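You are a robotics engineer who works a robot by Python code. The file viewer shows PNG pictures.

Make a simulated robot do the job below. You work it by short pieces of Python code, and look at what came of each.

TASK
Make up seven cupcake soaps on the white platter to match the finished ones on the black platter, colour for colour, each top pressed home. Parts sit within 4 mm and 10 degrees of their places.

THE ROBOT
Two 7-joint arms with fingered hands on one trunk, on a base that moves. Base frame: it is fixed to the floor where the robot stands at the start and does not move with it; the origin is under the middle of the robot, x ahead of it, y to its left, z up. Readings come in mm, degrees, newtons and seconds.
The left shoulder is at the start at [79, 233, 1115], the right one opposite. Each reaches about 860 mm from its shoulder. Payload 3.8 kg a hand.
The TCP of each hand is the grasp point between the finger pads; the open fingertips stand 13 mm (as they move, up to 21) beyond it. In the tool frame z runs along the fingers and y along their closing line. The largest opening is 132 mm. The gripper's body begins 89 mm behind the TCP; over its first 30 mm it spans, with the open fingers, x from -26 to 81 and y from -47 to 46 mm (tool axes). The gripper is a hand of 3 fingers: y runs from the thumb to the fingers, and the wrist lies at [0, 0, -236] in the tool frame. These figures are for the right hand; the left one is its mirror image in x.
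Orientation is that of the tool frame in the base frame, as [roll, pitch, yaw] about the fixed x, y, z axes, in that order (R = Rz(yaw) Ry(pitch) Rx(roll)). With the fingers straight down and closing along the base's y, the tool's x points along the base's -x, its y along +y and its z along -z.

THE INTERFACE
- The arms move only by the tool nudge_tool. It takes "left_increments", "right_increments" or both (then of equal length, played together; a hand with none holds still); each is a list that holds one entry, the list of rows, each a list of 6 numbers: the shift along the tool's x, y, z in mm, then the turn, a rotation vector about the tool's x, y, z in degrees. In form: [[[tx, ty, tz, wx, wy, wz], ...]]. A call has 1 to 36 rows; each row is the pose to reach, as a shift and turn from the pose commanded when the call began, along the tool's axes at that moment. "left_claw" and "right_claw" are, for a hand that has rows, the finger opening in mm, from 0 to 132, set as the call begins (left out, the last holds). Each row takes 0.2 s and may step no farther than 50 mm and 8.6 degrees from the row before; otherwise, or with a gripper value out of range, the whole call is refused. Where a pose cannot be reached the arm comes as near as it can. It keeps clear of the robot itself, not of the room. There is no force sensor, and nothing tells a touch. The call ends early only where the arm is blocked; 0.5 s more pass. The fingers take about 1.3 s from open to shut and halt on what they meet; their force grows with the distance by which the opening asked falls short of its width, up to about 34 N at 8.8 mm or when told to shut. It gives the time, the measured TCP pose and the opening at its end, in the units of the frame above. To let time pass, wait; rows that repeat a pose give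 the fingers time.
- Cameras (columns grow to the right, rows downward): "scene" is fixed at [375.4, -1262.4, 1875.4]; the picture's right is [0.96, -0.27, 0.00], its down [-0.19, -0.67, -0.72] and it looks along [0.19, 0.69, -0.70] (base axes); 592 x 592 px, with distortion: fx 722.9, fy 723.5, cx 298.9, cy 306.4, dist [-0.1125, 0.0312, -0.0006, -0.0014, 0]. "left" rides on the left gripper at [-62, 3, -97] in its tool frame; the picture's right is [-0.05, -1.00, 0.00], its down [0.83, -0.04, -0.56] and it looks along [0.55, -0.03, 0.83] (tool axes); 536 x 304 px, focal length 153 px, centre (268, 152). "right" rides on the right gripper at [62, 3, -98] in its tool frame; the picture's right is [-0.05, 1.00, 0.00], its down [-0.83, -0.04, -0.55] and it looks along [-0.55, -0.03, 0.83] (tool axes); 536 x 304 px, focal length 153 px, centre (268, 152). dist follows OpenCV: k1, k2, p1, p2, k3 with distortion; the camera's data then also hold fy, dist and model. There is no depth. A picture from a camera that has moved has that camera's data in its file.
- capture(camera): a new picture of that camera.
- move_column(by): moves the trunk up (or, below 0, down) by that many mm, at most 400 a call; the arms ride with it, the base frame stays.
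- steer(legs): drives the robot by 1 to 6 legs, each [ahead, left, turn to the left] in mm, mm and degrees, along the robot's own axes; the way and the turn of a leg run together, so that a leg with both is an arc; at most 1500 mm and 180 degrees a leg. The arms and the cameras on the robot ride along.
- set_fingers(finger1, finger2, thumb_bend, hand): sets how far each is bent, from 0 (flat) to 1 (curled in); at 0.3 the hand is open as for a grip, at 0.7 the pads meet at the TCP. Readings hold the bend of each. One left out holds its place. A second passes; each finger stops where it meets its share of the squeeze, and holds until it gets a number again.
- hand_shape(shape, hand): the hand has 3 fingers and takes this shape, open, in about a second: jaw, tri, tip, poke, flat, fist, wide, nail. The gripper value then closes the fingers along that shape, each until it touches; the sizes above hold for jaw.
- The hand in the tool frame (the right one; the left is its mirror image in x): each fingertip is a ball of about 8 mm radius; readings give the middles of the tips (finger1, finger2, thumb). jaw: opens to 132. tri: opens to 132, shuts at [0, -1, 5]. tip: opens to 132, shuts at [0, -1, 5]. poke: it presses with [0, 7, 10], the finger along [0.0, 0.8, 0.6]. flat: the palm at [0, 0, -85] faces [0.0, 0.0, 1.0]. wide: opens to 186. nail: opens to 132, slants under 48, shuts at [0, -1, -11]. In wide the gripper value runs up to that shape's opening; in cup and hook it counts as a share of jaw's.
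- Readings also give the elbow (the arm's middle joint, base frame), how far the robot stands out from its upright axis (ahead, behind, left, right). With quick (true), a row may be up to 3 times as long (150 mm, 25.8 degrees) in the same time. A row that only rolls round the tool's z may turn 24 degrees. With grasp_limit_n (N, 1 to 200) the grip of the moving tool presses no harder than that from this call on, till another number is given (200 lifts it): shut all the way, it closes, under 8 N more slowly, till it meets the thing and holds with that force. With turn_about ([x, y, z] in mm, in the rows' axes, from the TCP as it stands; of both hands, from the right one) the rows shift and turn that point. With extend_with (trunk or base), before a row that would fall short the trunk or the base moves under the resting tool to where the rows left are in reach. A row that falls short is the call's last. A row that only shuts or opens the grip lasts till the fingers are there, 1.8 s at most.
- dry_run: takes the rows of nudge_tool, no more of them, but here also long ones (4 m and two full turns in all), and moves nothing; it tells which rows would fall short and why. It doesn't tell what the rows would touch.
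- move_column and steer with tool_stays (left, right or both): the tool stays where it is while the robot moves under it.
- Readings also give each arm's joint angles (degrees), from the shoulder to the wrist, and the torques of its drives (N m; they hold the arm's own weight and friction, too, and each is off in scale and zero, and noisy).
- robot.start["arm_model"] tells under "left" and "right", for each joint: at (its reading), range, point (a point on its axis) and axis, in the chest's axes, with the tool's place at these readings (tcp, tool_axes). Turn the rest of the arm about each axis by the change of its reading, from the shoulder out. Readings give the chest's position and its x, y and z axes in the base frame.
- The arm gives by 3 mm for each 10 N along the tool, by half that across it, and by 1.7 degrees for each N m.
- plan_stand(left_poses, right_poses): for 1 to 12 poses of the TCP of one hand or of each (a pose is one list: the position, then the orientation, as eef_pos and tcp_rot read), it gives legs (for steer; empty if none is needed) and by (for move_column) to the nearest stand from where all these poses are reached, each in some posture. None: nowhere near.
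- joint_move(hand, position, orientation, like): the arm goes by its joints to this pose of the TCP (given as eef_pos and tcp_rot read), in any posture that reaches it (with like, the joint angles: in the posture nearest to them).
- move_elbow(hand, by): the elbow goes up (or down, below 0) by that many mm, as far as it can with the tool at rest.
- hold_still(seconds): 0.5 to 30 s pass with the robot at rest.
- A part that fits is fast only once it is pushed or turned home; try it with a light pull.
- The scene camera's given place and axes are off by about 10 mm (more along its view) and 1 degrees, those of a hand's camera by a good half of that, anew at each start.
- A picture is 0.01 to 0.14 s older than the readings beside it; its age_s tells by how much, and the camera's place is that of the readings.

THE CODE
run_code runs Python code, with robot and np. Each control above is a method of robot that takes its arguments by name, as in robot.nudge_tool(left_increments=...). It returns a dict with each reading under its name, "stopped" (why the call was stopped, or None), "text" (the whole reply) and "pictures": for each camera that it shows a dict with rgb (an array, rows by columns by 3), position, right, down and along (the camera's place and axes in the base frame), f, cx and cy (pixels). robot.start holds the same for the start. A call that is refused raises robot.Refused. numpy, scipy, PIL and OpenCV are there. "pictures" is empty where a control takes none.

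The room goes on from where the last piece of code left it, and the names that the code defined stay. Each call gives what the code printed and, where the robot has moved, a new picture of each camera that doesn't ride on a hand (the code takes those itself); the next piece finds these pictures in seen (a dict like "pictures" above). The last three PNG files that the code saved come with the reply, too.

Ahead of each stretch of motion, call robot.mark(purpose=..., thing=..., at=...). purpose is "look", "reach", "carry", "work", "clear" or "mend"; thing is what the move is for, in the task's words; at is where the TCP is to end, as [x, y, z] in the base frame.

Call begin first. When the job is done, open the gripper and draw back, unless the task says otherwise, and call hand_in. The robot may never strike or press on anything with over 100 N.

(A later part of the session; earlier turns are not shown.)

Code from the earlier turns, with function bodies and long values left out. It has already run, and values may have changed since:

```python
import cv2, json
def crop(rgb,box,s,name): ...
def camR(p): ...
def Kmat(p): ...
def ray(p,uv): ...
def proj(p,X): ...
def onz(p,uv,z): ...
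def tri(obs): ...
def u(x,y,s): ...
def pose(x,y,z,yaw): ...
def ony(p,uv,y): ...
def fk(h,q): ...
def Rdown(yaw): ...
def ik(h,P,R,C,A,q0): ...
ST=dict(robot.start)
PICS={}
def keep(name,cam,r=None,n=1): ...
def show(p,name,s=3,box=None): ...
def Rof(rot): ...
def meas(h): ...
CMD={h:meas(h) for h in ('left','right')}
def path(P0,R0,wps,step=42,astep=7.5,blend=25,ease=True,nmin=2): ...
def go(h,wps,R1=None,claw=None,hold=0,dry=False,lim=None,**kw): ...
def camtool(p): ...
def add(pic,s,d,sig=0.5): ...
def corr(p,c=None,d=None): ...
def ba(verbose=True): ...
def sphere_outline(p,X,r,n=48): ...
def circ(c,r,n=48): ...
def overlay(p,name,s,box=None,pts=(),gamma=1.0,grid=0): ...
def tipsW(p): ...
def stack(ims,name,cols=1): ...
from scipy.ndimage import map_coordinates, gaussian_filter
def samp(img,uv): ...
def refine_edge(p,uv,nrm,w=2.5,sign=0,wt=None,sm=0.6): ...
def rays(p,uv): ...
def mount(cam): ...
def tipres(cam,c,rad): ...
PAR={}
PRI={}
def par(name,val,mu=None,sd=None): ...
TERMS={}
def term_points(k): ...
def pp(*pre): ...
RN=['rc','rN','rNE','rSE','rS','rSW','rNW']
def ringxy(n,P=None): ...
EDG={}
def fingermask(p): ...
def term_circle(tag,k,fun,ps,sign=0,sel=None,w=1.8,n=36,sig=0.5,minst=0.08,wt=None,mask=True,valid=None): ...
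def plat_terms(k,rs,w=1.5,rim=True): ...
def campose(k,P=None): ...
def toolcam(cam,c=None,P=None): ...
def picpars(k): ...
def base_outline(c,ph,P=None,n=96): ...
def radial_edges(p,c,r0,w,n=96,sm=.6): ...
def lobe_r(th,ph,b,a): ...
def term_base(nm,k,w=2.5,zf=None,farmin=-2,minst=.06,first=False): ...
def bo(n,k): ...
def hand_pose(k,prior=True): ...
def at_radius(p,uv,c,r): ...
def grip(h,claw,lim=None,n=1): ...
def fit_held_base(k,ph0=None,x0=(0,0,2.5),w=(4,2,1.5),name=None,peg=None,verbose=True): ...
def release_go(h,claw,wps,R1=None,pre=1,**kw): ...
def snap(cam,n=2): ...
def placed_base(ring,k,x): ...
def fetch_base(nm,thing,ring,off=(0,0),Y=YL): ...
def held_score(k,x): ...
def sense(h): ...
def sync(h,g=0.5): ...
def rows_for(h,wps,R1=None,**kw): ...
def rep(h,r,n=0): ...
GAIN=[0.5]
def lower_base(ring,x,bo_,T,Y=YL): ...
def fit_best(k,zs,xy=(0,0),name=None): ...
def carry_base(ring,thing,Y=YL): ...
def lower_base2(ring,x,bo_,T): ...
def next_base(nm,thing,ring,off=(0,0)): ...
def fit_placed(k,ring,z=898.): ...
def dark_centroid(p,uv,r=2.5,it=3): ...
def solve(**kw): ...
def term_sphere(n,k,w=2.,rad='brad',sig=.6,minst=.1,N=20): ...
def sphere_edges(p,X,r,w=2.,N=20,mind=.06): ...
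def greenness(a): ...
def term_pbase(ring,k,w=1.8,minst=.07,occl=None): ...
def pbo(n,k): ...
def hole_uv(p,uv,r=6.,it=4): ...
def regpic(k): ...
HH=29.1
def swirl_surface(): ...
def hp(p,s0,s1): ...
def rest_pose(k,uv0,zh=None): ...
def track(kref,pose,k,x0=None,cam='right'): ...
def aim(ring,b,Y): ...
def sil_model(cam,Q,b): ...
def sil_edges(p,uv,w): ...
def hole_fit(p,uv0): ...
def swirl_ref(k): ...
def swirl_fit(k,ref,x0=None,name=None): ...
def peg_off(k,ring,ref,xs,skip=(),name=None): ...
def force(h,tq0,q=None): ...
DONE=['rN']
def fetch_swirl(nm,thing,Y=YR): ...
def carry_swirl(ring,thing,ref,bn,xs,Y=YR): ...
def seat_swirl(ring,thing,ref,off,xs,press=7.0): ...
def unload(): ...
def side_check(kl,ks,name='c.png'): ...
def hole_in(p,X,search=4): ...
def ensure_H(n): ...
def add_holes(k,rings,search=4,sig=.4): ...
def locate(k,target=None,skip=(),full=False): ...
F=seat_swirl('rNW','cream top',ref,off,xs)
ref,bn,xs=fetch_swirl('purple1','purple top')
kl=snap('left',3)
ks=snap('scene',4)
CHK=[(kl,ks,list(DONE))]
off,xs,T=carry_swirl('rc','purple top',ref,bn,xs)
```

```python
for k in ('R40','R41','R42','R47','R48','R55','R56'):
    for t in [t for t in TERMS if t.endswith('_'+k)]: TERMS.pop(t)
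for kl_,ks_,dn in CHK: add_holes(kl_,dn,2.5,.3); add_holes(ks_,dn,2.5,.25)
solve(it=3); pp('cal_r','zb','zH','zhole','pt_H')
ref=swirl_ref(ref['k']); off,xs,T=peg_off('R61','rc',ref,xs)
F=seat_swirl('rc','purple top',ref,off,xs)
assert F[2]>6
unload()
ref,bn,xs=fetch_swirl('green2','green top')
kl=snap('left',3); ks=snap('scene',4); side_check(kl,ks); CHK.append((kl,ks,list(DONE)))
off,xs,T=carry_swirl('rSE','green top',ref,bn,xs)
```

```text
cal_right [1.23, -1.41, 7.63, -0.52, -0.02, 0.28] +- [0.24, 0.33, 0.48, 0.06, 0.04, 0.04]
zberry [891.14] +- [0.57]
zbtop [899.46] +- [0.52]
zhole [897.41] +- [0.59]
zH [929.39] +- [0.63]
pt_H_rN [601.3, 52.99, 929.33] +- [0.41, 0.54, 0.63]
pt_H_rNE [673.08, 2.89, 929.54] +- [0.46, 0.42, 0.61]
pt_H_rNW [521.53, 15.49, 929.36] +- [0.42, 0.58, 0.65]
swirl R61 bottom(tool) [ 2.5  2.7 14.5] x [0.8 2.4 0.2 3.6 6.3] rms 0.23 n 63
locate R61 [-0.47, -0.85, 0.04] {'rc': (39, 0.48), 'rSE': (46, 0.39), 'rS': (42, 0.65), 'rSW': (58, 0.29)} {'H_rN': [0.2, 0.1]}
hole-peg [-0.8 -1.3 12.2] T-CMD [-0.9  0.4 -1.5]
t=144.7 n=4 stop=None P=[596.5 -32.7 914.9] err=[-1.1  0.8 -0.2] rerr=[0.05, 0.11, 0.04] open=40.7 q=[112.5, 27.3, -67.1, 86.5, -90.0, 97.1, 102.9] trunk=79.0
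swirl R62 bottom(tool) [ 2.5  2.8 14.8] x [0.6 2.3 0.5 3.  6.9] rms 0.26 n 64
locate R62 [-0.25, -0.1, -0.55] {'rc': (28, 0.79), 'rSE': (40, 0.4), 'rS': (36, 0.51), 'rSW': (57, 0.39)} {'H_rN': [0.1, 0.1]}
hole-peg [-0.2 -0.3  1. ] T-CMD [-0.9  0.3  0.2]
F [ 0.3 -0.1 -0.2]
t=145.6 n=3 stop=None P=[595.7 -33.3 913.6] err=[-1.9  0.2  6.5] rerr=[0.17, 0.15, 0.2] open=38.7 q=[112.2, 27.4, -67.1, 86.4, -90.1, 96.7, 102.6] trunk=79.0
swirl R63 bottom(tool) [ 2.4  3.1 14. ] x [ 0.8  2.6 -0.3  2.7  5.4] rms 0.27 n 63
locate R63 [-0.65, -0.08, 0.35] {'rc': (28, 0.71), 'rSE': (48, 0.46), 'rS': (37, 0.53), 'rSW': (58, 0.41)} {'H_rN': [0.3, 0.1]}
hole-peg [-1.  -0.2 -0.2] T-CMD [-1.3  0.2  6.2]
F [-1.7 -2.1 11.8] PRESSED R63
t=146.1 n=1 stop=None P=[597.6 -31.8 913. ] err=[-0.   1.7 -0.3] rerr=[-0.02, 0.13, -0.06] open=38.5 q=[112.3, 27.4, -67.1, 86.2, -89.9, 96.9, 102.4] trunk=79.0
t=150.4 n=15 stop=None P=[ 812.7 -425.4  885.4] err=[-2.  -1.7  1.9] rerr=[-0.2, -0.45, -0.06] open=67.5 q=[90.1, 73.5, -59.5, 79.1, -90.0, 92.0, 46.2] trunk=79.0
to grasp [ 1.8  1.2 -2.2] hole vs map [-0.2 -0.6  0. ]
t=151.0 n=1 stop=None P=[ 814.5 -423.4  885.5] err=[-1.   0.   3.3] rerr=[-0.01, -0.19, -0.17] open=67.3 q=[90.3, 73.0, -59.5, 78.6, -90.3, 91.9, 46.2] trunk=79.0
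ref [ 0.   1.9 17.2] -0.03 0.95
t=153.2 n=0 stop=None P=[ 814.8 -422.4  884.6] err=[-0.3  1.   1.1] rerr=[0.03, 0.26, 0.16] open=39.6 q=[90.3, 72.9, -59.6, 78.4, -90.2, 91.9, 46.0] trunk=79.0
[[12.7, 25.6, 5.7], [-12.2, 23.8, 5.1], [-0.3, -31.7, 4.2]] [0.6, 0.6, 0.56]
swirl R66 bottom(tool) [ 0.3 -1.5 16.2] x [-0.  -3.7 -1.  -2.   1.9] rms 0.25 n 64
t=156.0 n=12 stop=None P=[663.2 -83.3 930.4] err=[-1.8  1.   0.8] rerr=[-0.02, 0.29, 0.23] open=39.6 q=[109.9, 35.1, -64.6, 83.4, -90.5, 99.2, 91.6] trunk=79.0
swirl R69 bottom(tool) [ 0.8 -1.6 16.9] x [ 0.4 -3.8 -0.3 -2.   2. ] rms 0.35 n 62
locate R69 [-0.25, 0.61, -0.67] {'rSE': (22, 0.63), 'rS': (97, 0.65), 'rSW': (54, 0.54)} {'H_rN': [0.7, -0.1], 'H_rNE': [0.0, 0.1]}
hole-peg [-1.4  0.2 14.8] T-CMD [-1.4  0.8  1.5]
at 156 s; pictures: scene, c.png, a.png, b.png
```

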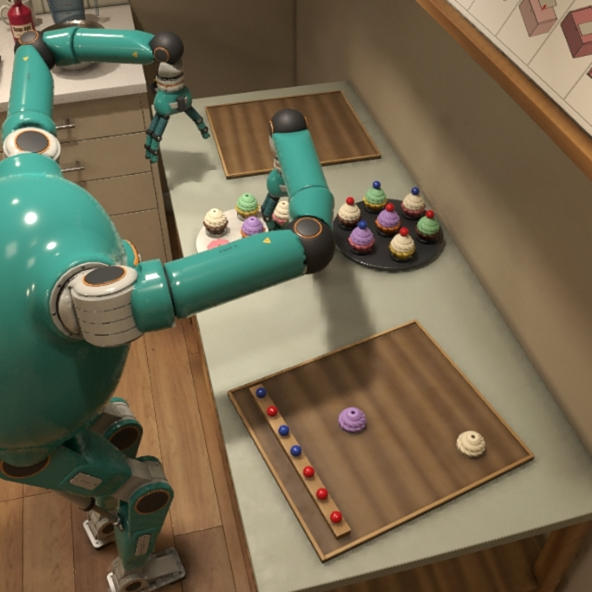

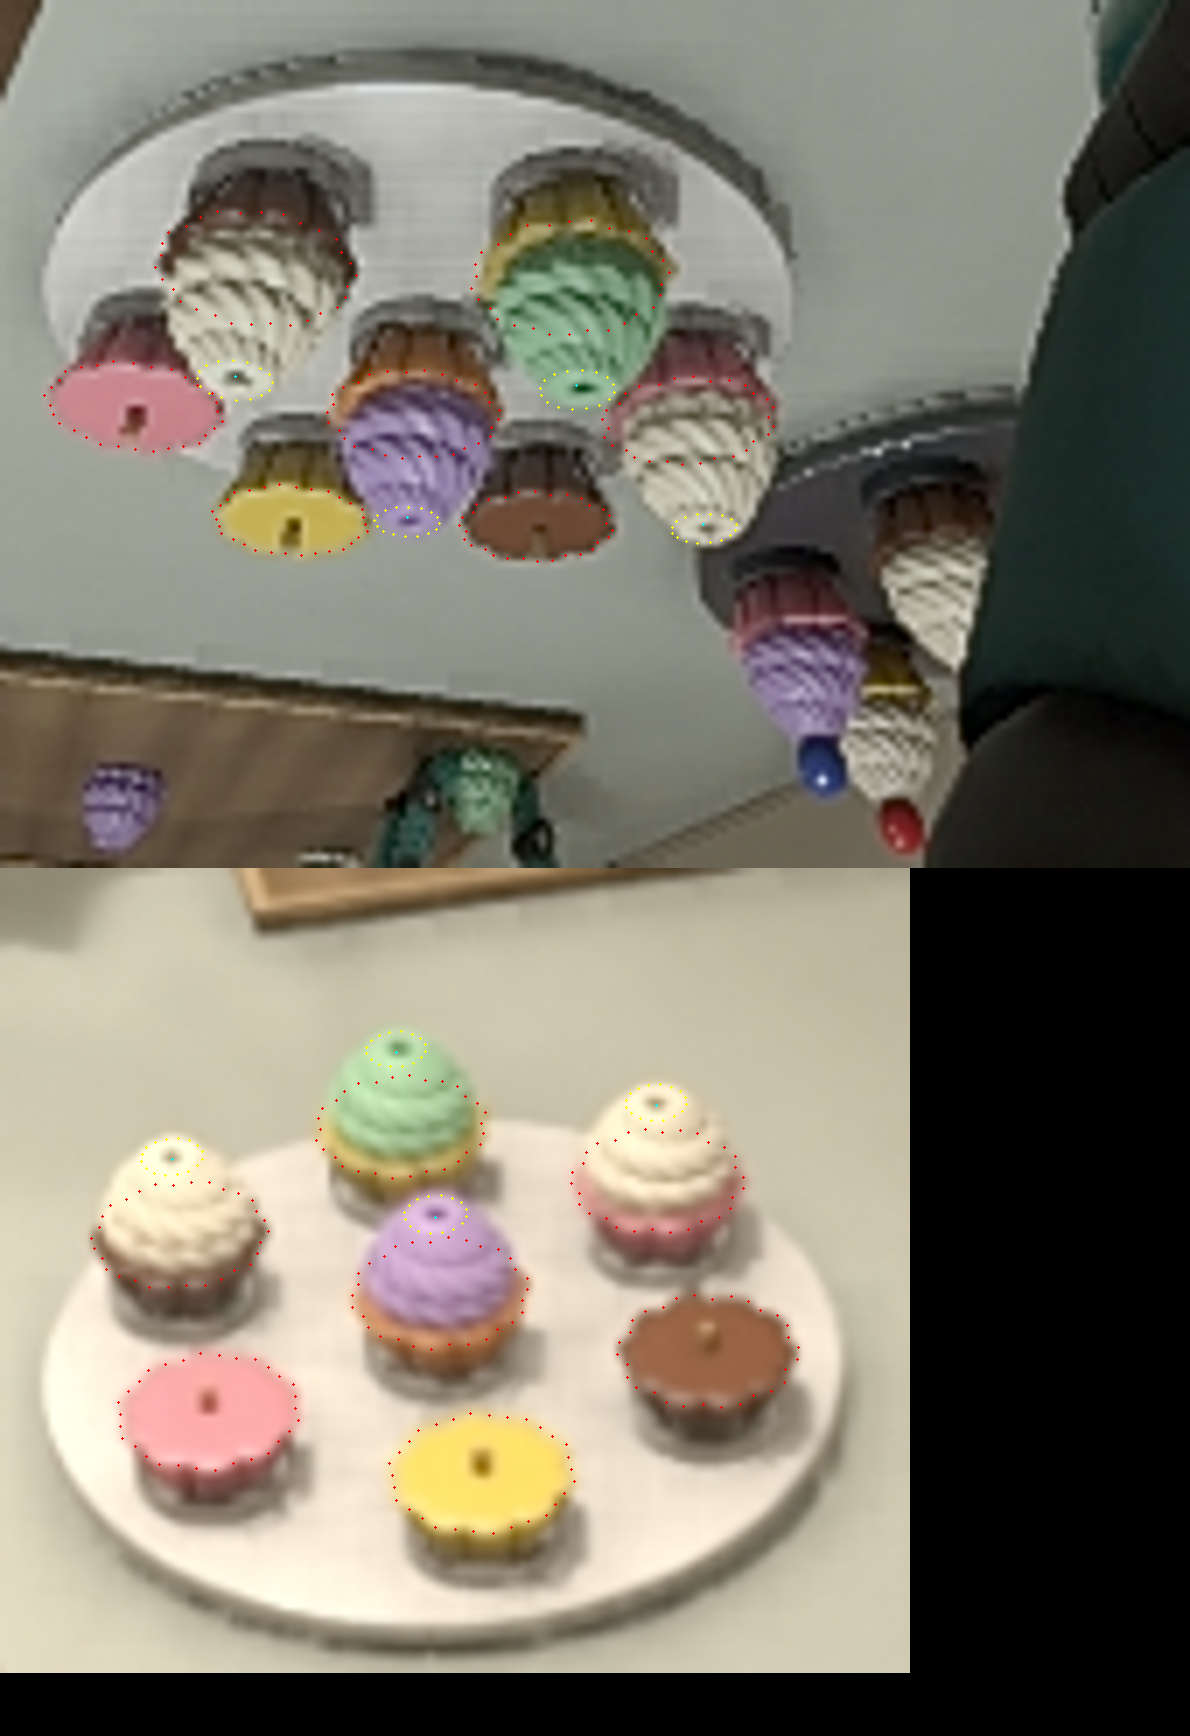

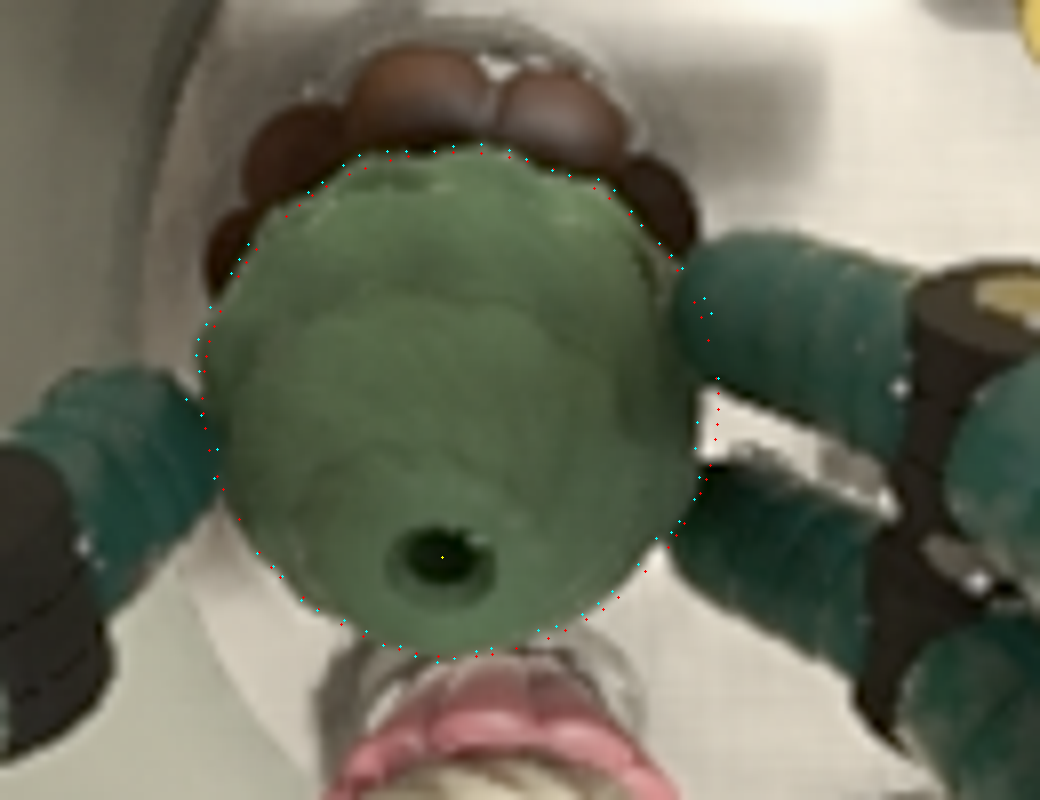

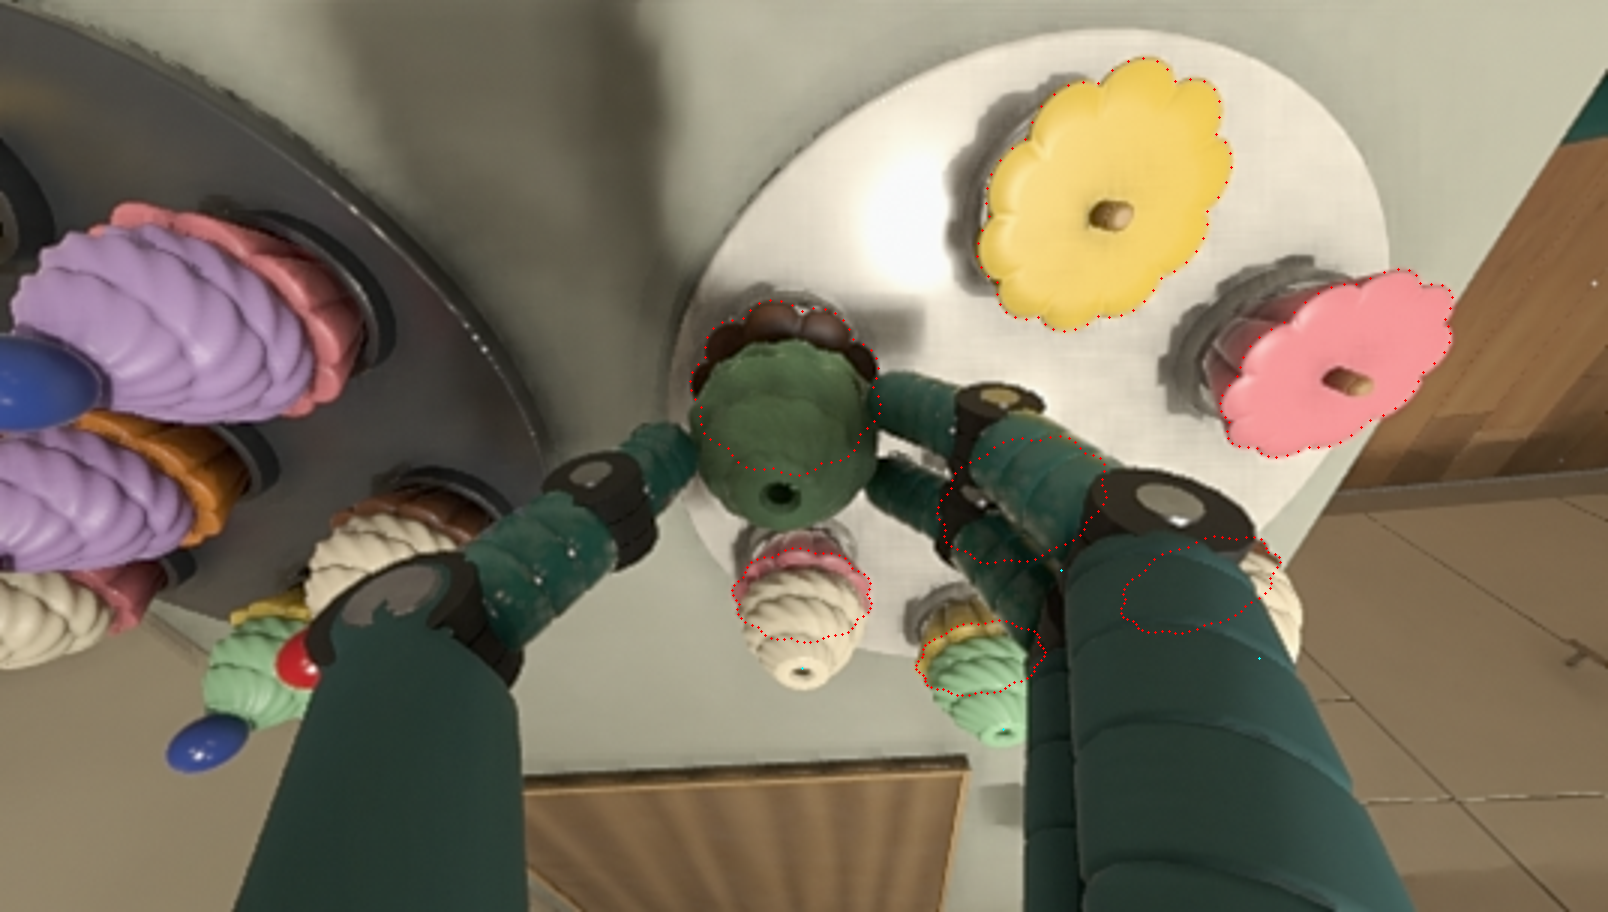

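```python
g0=PICS['S0']['rgb'].mean(2).astype(np.float32); g1=PICS[ks]['rgb'].mean(2).astype(np.float32)
for nm,(x0,y0,x1,y1) in {'tray near':(300,520,380,570),'tray right':(480,400,545,480),'black':(340,180,450,275)}.items():
    print(nm,np.round(cv2.phaseCorrelate(g0[y0:y1,x0:x1].copy(),g1[y0:y1,x0:x1].copy())[0],2))
F=seat_swirl('rSE','green top',ref,off,xs)
assert F[2]>6
unload()
ref,bn,xs=fetch_swirl('purple2','purple top')
kl=snap('left',3); ks=snap('scene',4); side_check(kl,ks); CHK.append((kl,ks,list(DONE)))
off,xs,T=carry_swirl('rSW','purple top',ref,bn,xs)
```

```text
tray near [-0.  0.]
tray right [ 0. -0.]
black [0.1 0.1]
t=157.1 n=4 stop=None P=[663.9 -83.6 916.4] err=[-2.1  0.9  1.8] rerr=[0.07, -0.04, -0.02] open=39.7 q=[108.6, 35.0, -65.2, 83.5, -91.6, 97.9, 91.4] trunk=79.0
swirl R70 bottom(tool) [ 0.6 -1.5 16.9] x [ 0.2 -3.7 -0.2 -2.1  2.1] rms 0.29 n 64
locate R70 [-0.93, -0.04, -0.21] {'rSE': (27, 0.54), 'rS': (57, 0.7), 'rSW': (51, 0.53)} {'H_rNE': [0.1, 0.1]}
hole-peg [-0.1 -0.1 -0. ] T-CMD [-1.2  0.4  1.8]
F [-0.7 -0.5  1.9]
t=158.1 n=3 stop=None P=[665.7 -83.3 915.4] err=[-0.4  1.2  7.8] rerr=[0.17, -0.32, -0.03] open=38.8 q=[108.3, 35.1, -65.3, 83.9, -92.0, 97.5, 91.5] trunk=79.0
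swirl R71 bottom(tool) [ 0.7 -0.8 15.6] x [-0.  -3.1 -1.6 -2.3  4.5] rms 0.47 n 61
locate R71 [0.53, -0.91, -0.01] {'rSE': (23, 0.73), 'rS': (58, 0.75), 'rSW': (47, 0.47)} {'H_rNE': [-0.0, -0.2]}
hole-peg [-0.5 -0.3 -0.3] T-CMD [-1.   0.3  7.1]
F [-2.2 -1.8 11.4] PRESSED R71
t=158.7 n=1 stop=None P=[665.  -83.9 917.2] err=[-1.1  0.6  2.2] rerr=[-0.2, 0.22, 0.01] open=38.5 q=[108.6, 35.1, -65.2, 83.7, -91.6, 97.9, 91.4] trunk=79.0
t=163.1 n=16 stop=None P=[ 649.6 -555.1  883. ] err=[-1.6  1.7 -0.5] rerr=[0.1, 0.11, -0.09] open=67.2 q=[75.9, 113.4, -64.8, 116.6, -76.8, 71.5, 43.9] trunk=79.0
to grasp [ 2.5 -2.   0.2] hole vs map [ 0.8 -0.3  0. ]
t=163.6 n=1 stop=None P=[ 651.6 -557.2  882.6] err=[-1.2  0.7 -0.9] rerr=[-0.13, 0.09, 0.01] open=67.2 q=[75.9, 113.0, -64.7, 115.9, -76.8, 71.8, 43.6] trunk=79.0
ref [ 1.4  1.7 14.3] -0.35 0.89
t=165.4 n=0 stop=None P=[ 651.5 -557.3  882.7] err=[-0.7  0.3 -0.4] rerr=[-0.01, -0.06, 0.0] open=40.7 q=[75.9, 113.1, -64.7, 115.9, -76.9, 71.8, 43.6] trunk=79.0
[[12.2, 28.5, 5.3], [-12.3, 27.2, 5.3], [0.3, -29.5, 4.3]] [0.58, 0.58, 0.58]
swirl R74 bottom(tool) [ 1.3  1.2 14.3] x [-0.1 -0.5 -0.  -0.1  0.3] rms 0.16 n 65
t=168.8 n=15 stop=None P=[513.6 -72.1 930.3] err=[-1.8 -0.5  2.6] rerr=[0.07, -0.06, 0.11] open=40.5 q=[113.8, 32.0, -68.3, 107.2, -84.8, 95.1, 119.9] trunk=79.0
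swirl R77 bottom(tool) [ 1.7  1.1 15. ] x [-0.1 -0.6  0.7  0.9  2.7] rms 0.32 n 63
locate R77 [0.32, -0.0, 0.41] {'rS': (58, 0.47), 'rSW': (46, 0.46)} {'H_rN': [0.7, 0.5], 'H_rNW': [0.7, 0.1], 'H_rSE': [-0.0, 0.2]}
hole-peg [-2.  -0.9 15.3] T-CMD [-2.1 -0.5  2.1]
at 169 s; pictures: scene, c.png, a.png, b.png
```

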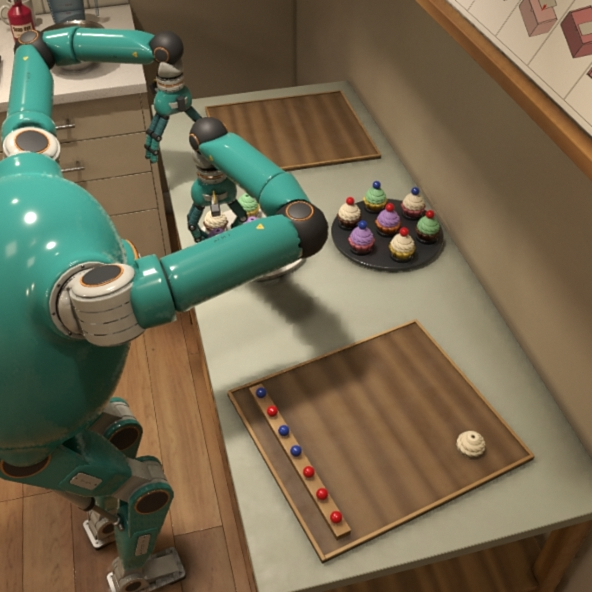

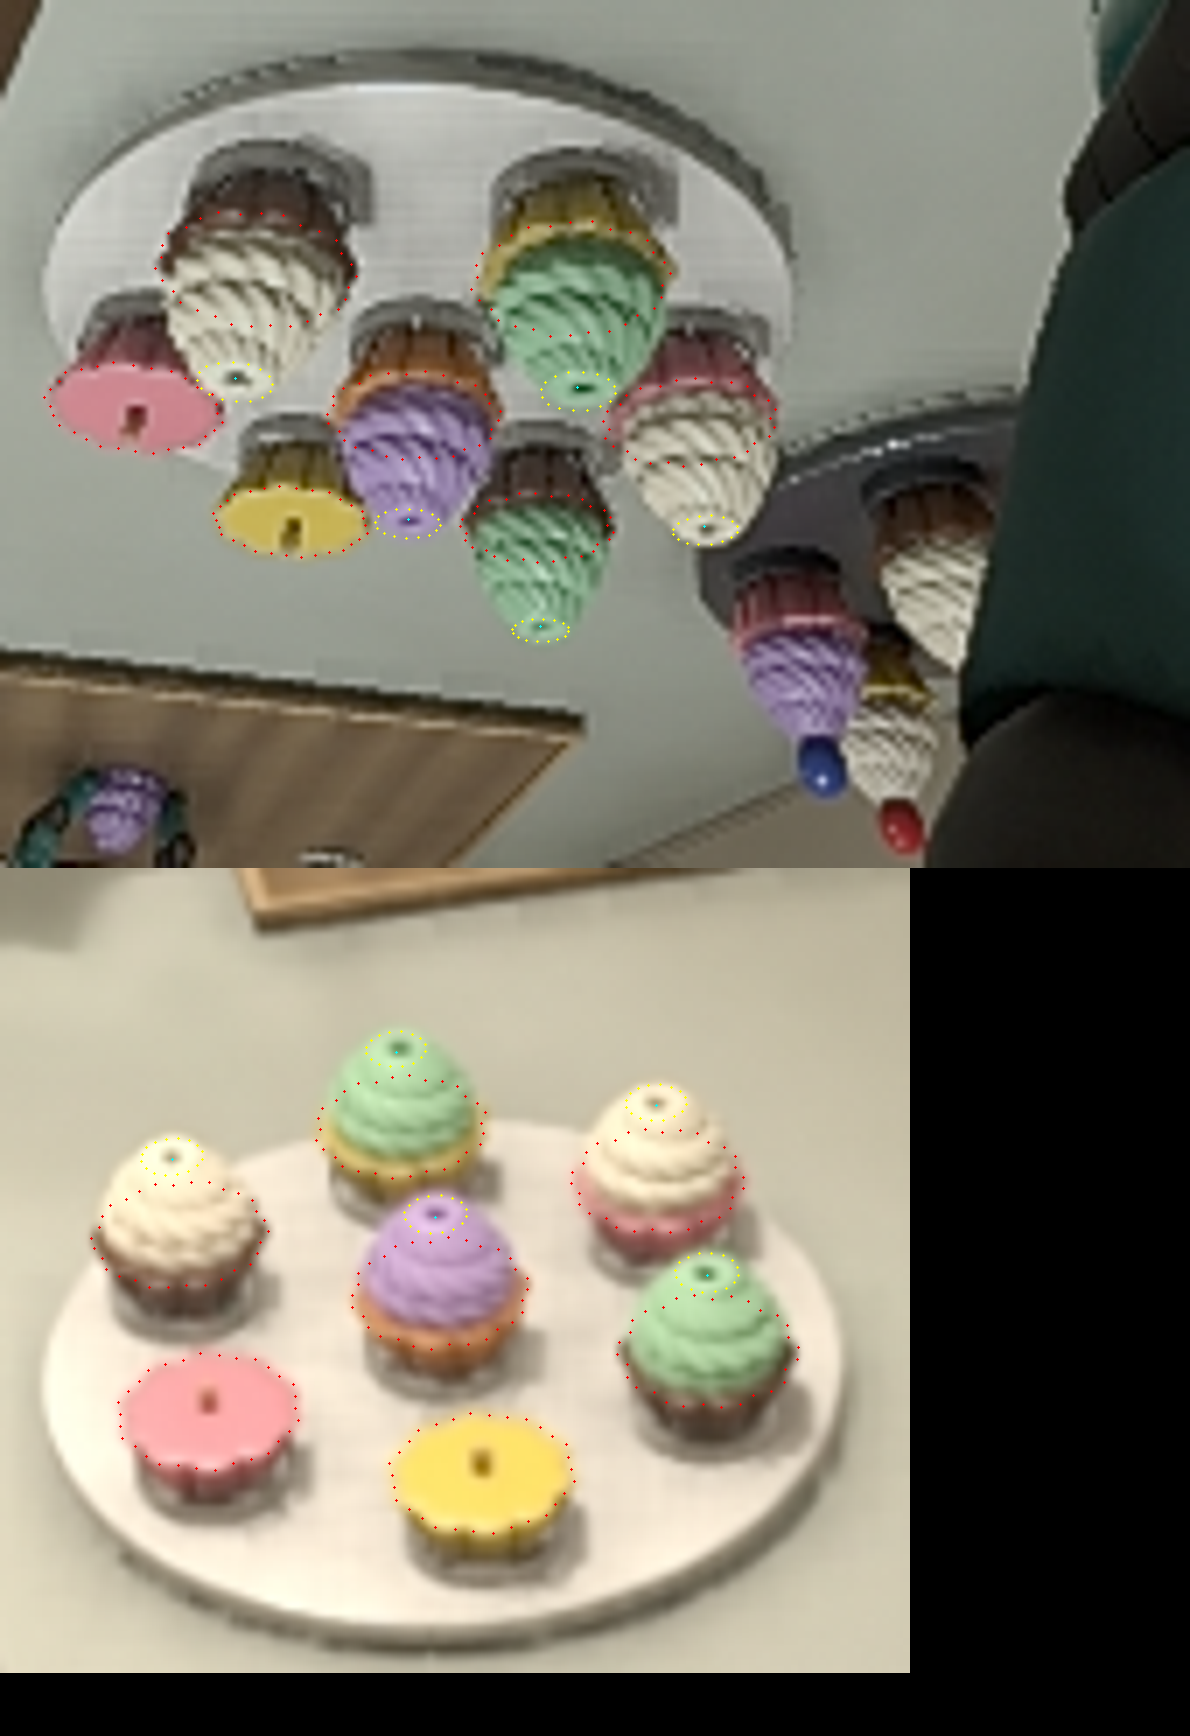

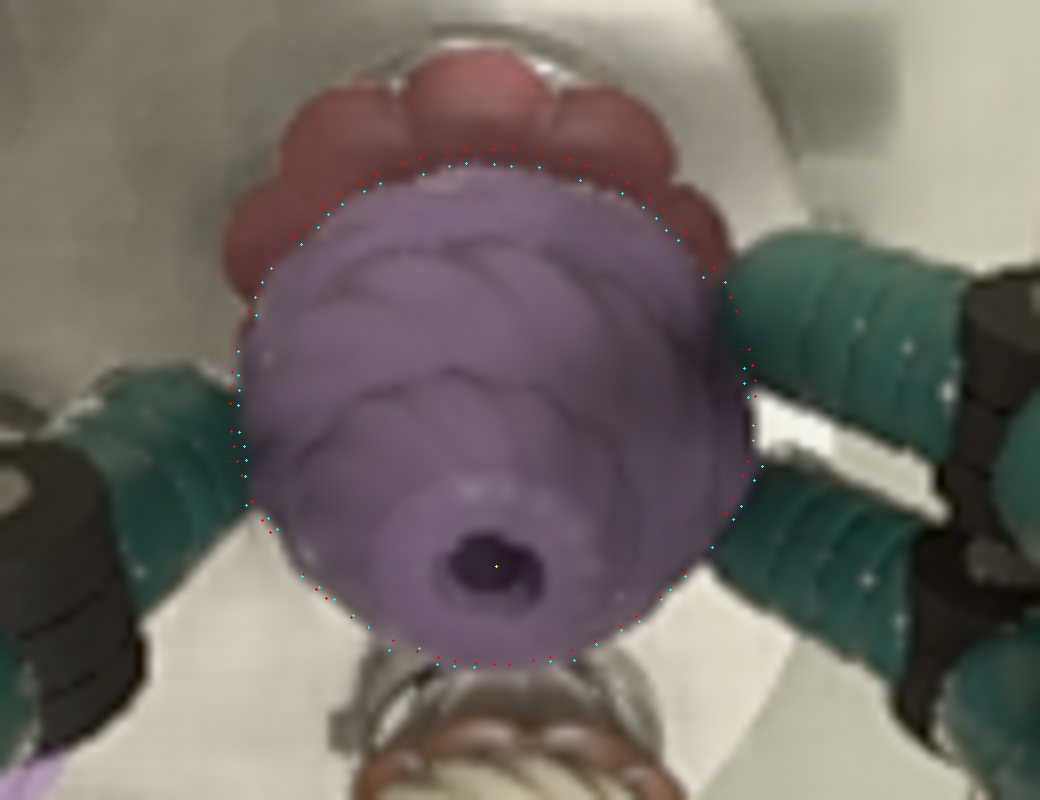

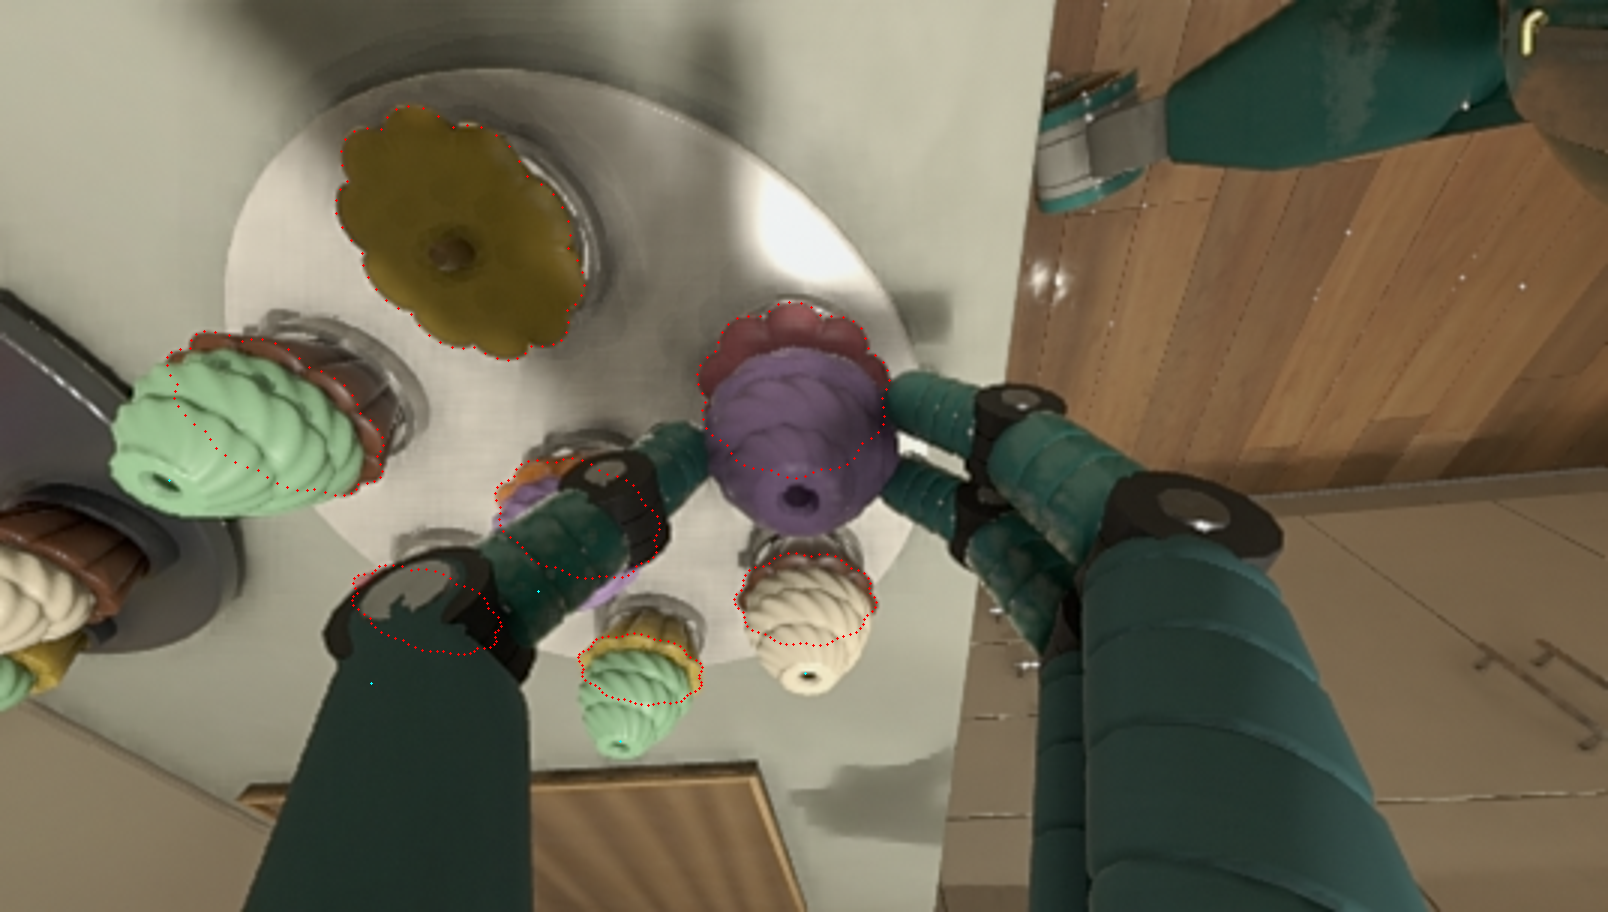

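```python
F=seat_swirl('rSW','purple top',ref,off,xs)
assert F[2]>6
unload()
ref,bn,xs=fetch_swirl('cream2','cream top')
kl=snap('left',3); ks=snap('scene',4); side_check(kl,ks); CHK.append((kl,ks,list(DONE)))
off,xs,T=carry_swirl('rS','cream top',ref,bn,xs)
```

```text
t=169.9 n=4 stop=None P=[515.7 -71.5 914. ] err=[-1.4 -0.7  1.9] rerr=[-0.02, 0.01, 0.01] open=40.5 q=[112.4, 31.8, -69.4, 107.1, -86.6, 94.1, 119.4] trunk=79.0
swirl R78 bottom(tool) [ 1.6  1.1 15.1] x [-0.3 -0.5  0.8  0.6  3.8] rms 0.23 n 65
locate R78 [-0.06, 0.1, -0.48] {'rS': (57, 0.45), 'rSW': (37, 0.52)} {'H_rN': [0.7, 0.4], 'H_rNW': [0.8, 0.2], 'H_rSE': [-0.0, 0.3]}
hole-peg [ 0.5 -0.6 -0.2] T-CMD [-1.2 -1.   2.2]
F [-1.2 -1.8  2.2]
t=170.9 n=3 stop=None P=[515.1 -70.7 913.7] err=[-1.9  0.2  8.6] rerr=[0.3, 0.29, -0.04] open=39.3 q=[112.0, 31.8, -69.4, 107.0, -86.7, 93.7, 119.1] trunk=79.0
swirl R79 bottom(tool) [ 1.9  1.2 14.4] x [-0.3 -0.2  0.1  2.4  5.5] rms 0.38 n 64
locate R79 [-0.47, -0.58, -0.09] {'rS': (57, 0.43), 'rSW': (27, 0.68)} {'H_rN': [0.5, 0.5], 'H_rNW': [0.7, -0.1], 'H_rSE': [0.1, 0.3]}
hole-peg [ 0.  -0.4 -0.5] T-CMD [-1.5 -0.5  8.3]
F [-1.3 -2.7 15.6] PRESSED R79
t=171.4 n=1 stop=None P=[515.1 -71.2 914.2] err=[-1.9 -0.3  0.9] rerr=[-0.35, -0.08, -0.05] open=38.8 q=[112.3, 31.8, -69.3, 107.0, -86.4, 94.0, 119.3] trunk=79.0
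t=176.9 n=20 stop=None P=[ 826.4 -658.8  886.3] err=[ 0.1 -1.4  2.8] rerr=[0.03, -0.19, -0.02] open=67.7 q=[84.2, 86.1, -60.6, 54.8, -83.9, 89.1, 9.4] trunk=79.0
to grasp [ 0.4  1.7 -3.1] hole vs map [ 0.5  0.4 -0. ]
t=177.4 n=1 stop=None P=[ 827.  -656.1  882.8] err=[0.3 0.3 1. ] rerr=[-0.03, 0.01, 0.03] open=67.7 q=[83.9, 86.0, -60.6, 55.1, -83.9, 88.7, 9.8] trunk=79.0
ref [ 1.2  1.3 14.5] -0.55 0.76
t=179.3 n=0 stop=None P=[ 827.  -656.2  883.1] err=[0.2 0.1 0.9] rerr=[0.0, -0.02, -0.06] open=39.7 q=[83.9, 86.0, -60.6, 55.1, -83.9, 88.7, 9.8] trunk=79.0
[[12.5, 27.7, 5.2], [-11.5, 28.0, 5.4], [0.3, -28.7, 4.1]] [0.58, 0.58, 0.58]
swirl R82 bottom(tool) [ 1.6  1.6 14. ] x [ 0.4  0.3 -0.5 -0.6  0. ] rms 0.15 n 63
t=183.1 n=17 stop=None P=[ 587.1 -122.3  929.3] err=[-1.8 -1.4  1.8] rerr=[-0.01, -0.01, 0.05] open=38.8 q=[109.9, 42.7, -65.8, 105.8, -85.5, 97.0, 107.2] trunk=79.0
swirl R85 bottom(tool) [ 2.7  2.  14.8] x [ 1.2 -0.3  0.3 -6.1  2. ] rms 0.46 n 65
locate R85 [-0.28, 0.43, 0.31] {'rS': (40, 0.54)} {'H_rN': [0.7, 0.3], 'H_rNE': [0.2, 0.3], 'H_rNW': [0.8, 0.1], 'H_rc': [0.1, 0.5]}
hole-peg [-2.1 -2.1 15. ] T-CMD [-1.6 -1.   1.7]
at 183 s; pictures: scene, c.png, a.png, b.png
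```

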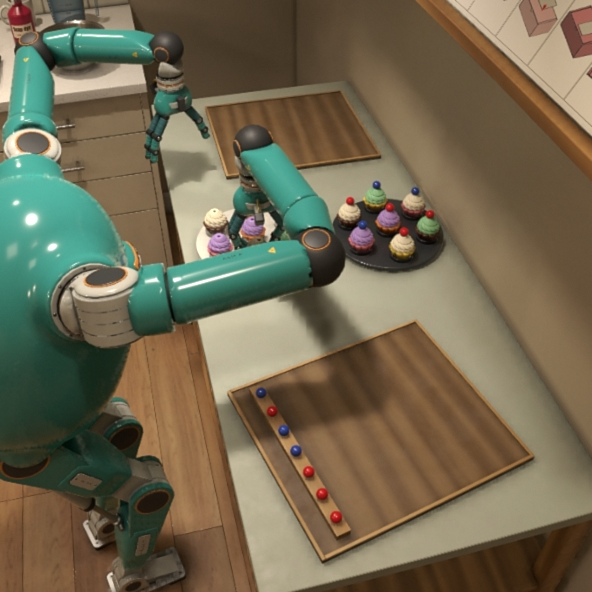

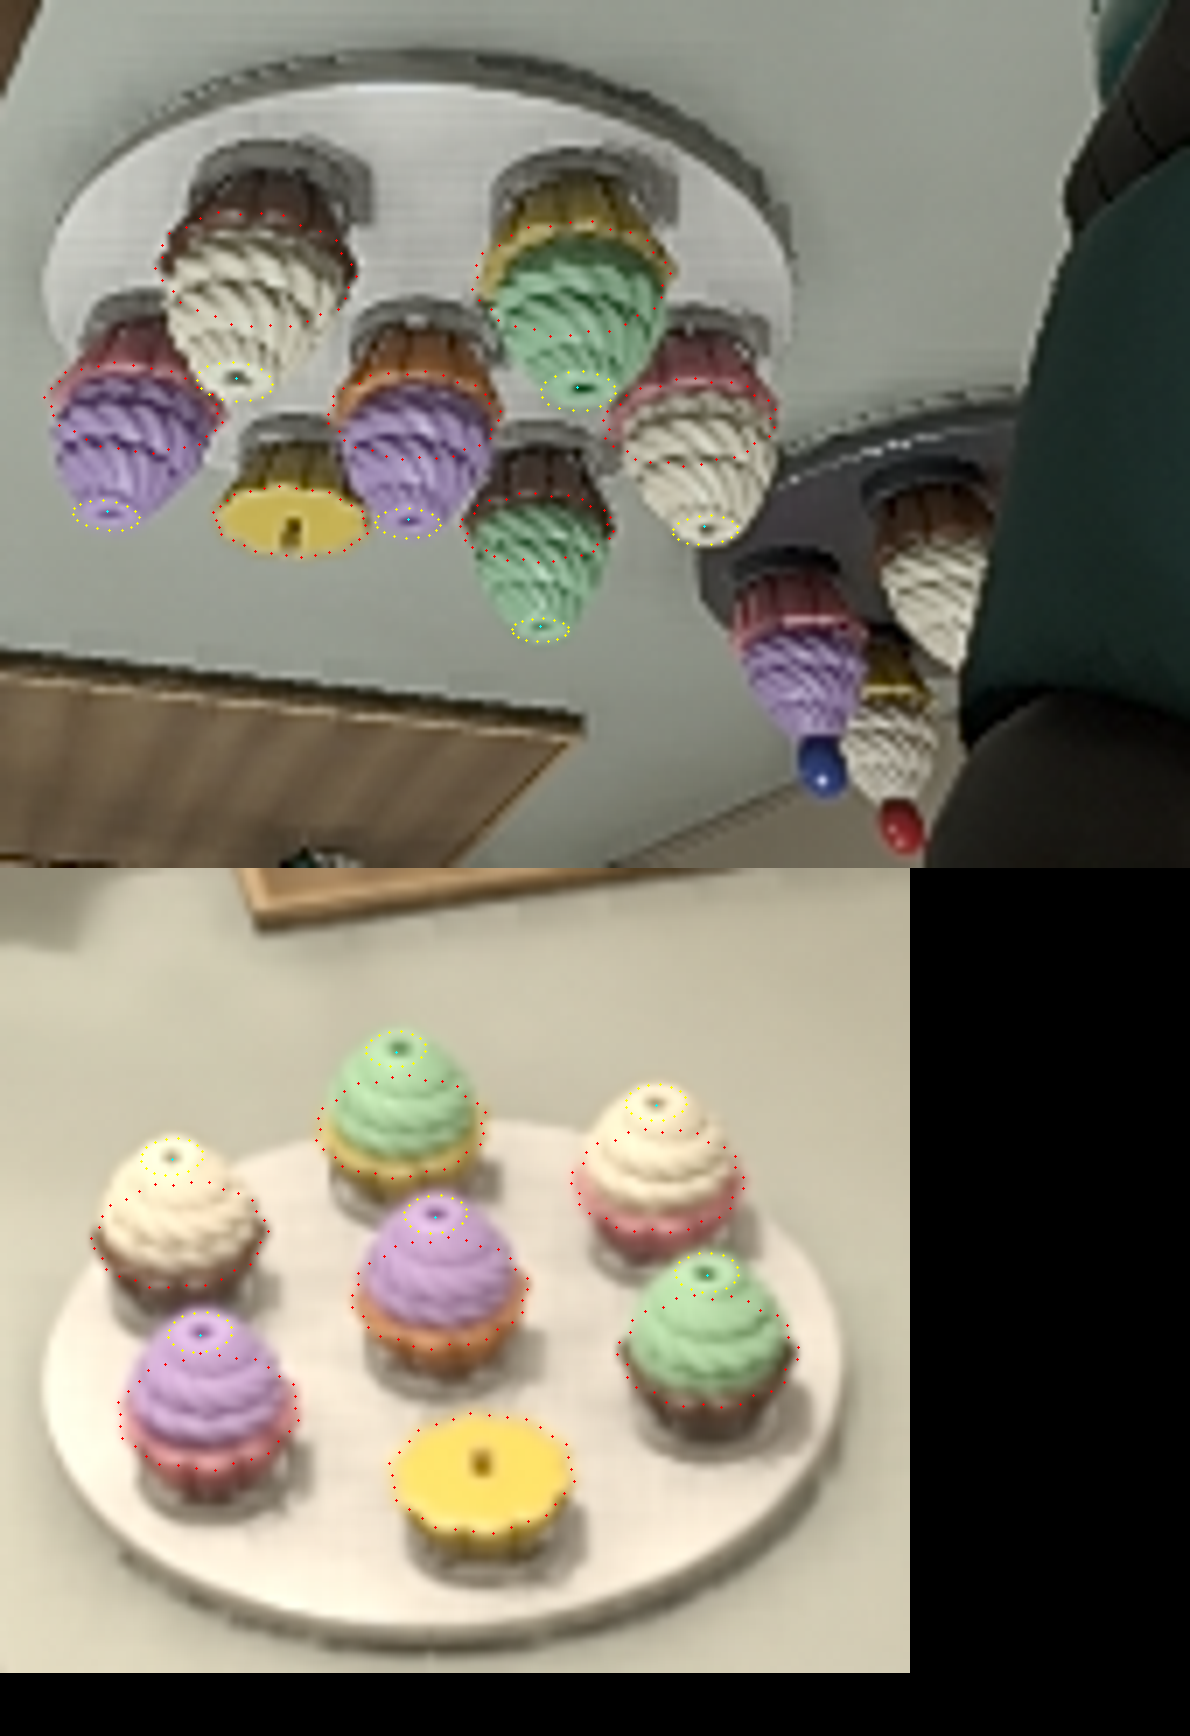

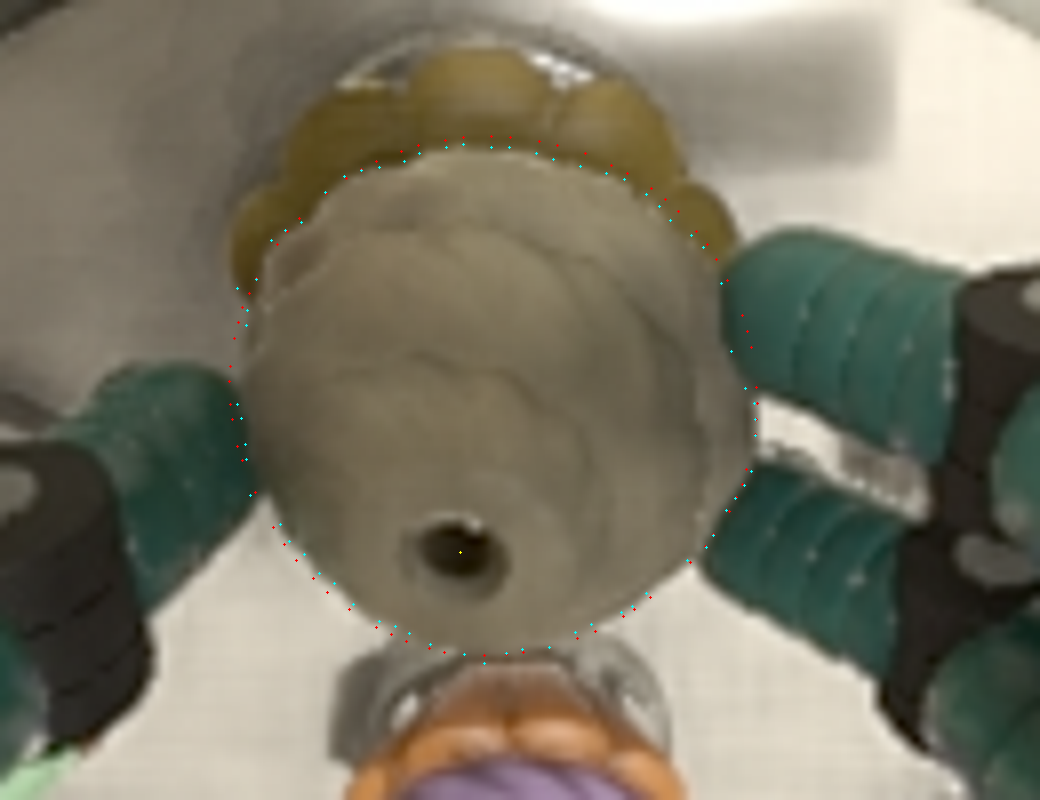

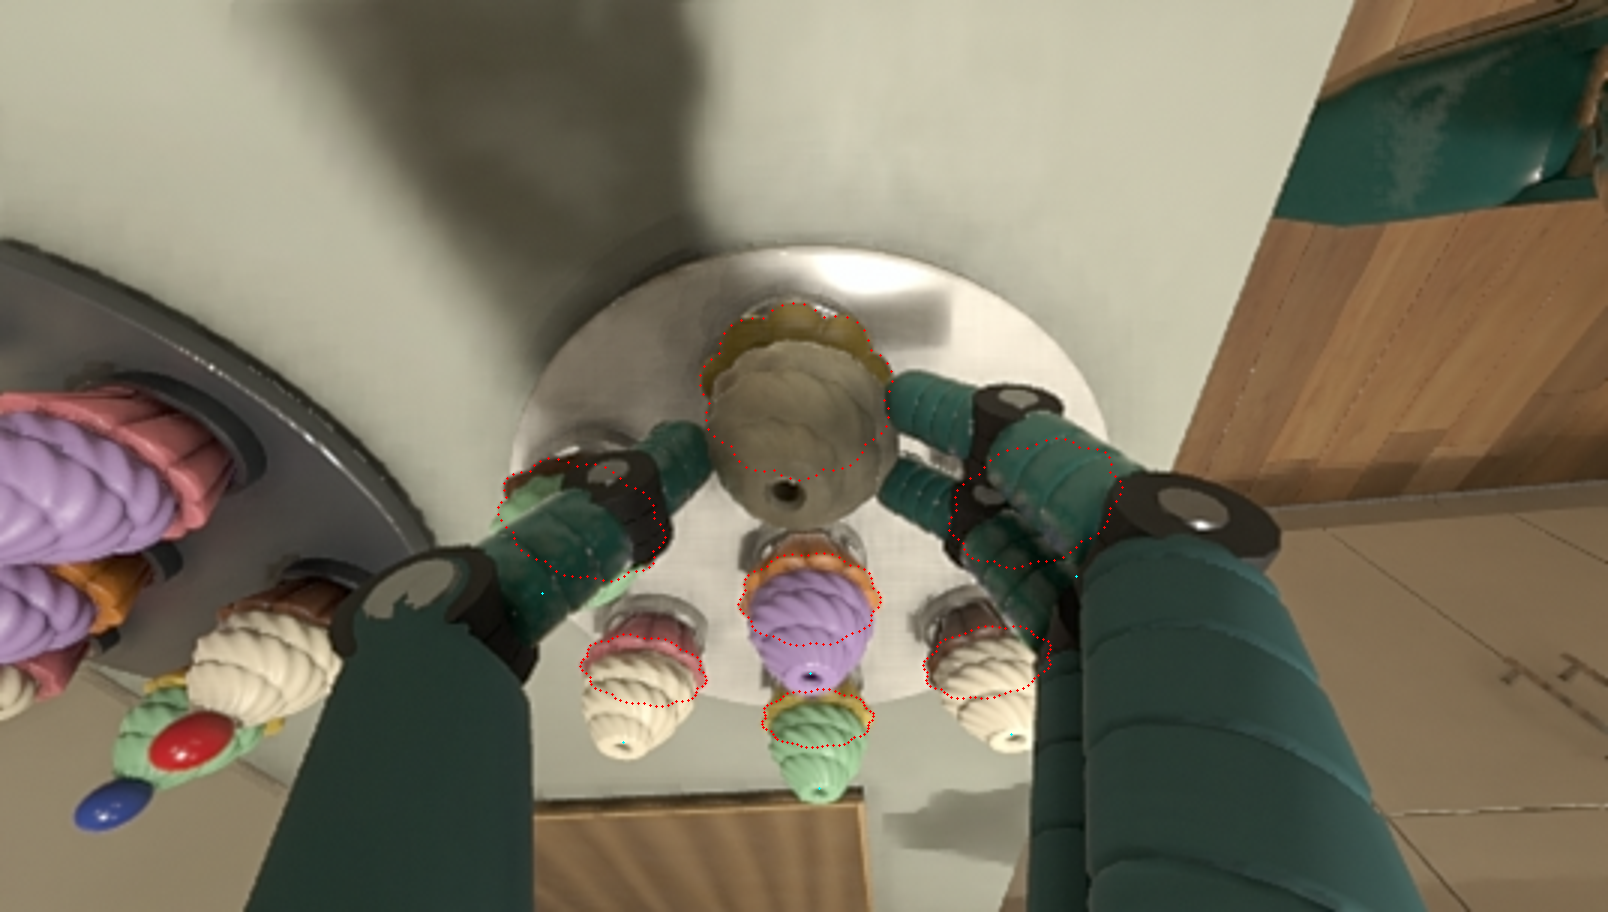

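```python
F=seat_swirl('rS','cream top',ref,off,xs)
```

```text
t=183.7 n=1 stop=None P=[ 588.8 -119.7  926.6] err=[-2.  -0.7  1.6] rerr=[0.09, 0.0, -0.08] open=38.8 q=[109.7, 42.4, -66.0, 105.2, -85.9, 96.8, 106.7] trunk=79.0
swirl R86 bottom(tool) [ 2.6  2.  14.7] x [ 1.2 -0.2  0.3 -6.1  1.7] rms 0.45 n 62
locate R86 [-1.03, 0.03, -0.09] {'rS': (42, 0.67)} {'H_rN': [0.7, 0.4], 'H_rNE': [0.0, 0.1], 'H_rNW': [12.4, -0.5], 'H_rc': [0.0, 0.5]}
hole-peg [ 0.3 -0.  12.4] T-CMD [-1.1 -0.9  1.6]
t=184.8 n=4 stop=None P=[ 590.  -118.6  916.4] err=[-0.6  0.4  4.1] rerr=[0.02, -0.1, -0.01] open=39.0 q=[108.7, 42.2, -66.6, 105.3, -87.1, 96.0, 106.7] trunk=79.0
swirl R87 bottom(tool) [ 2.7  2.  14.4] x [ 1.1  0.  -0.1 -4.6  2.9] rms 0.39 n 63
locate R87 [-0.06, -0.98, -0.51] {'rS': (31, 0.79)} {'H_rN': [1.2, 0.0], 'H_rNE': [-0.1, 0.0], 'H_rc': [0.1, -0.0]}
hole-peg [ 0.5 -0.   2.4] T-CMD [-0.7 -0.8  3.9]
F [ 0.8 -0.9  5.4]
t=185.8 n=3 stop=None P=[ 589.6 -119.1  914.2] err=[-1.  -0.1 10.4] rerr=[0.22, -0.34, 0.19] open=39.7 q=[108.5, 42.3, -66.8, 105.7, -87.7, 95.7, 106.7] trunk=79.0
swirl R88 bottom(tool) [ 3.1  2.9 13.9] x [ 1.4  1.3 -0.6 -2.3  3.5] rms 0.38 n 63
locate R88 [-0.65, -0.73, -0.41] {'rS': (34, 0.6)} {'H_rN': [0.7, 0.3], 'H_rNE': [0.1, -0.3], 'H_rc': [-0.2, -0.2]}
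hole-peg [-0.1 -0.6  0.6] T-CMD [-0.5 -1.2 10.3]
F [-2.2 -3.  20.9] PRESSED R88
at 186 s; pictures: scene, a.png
```

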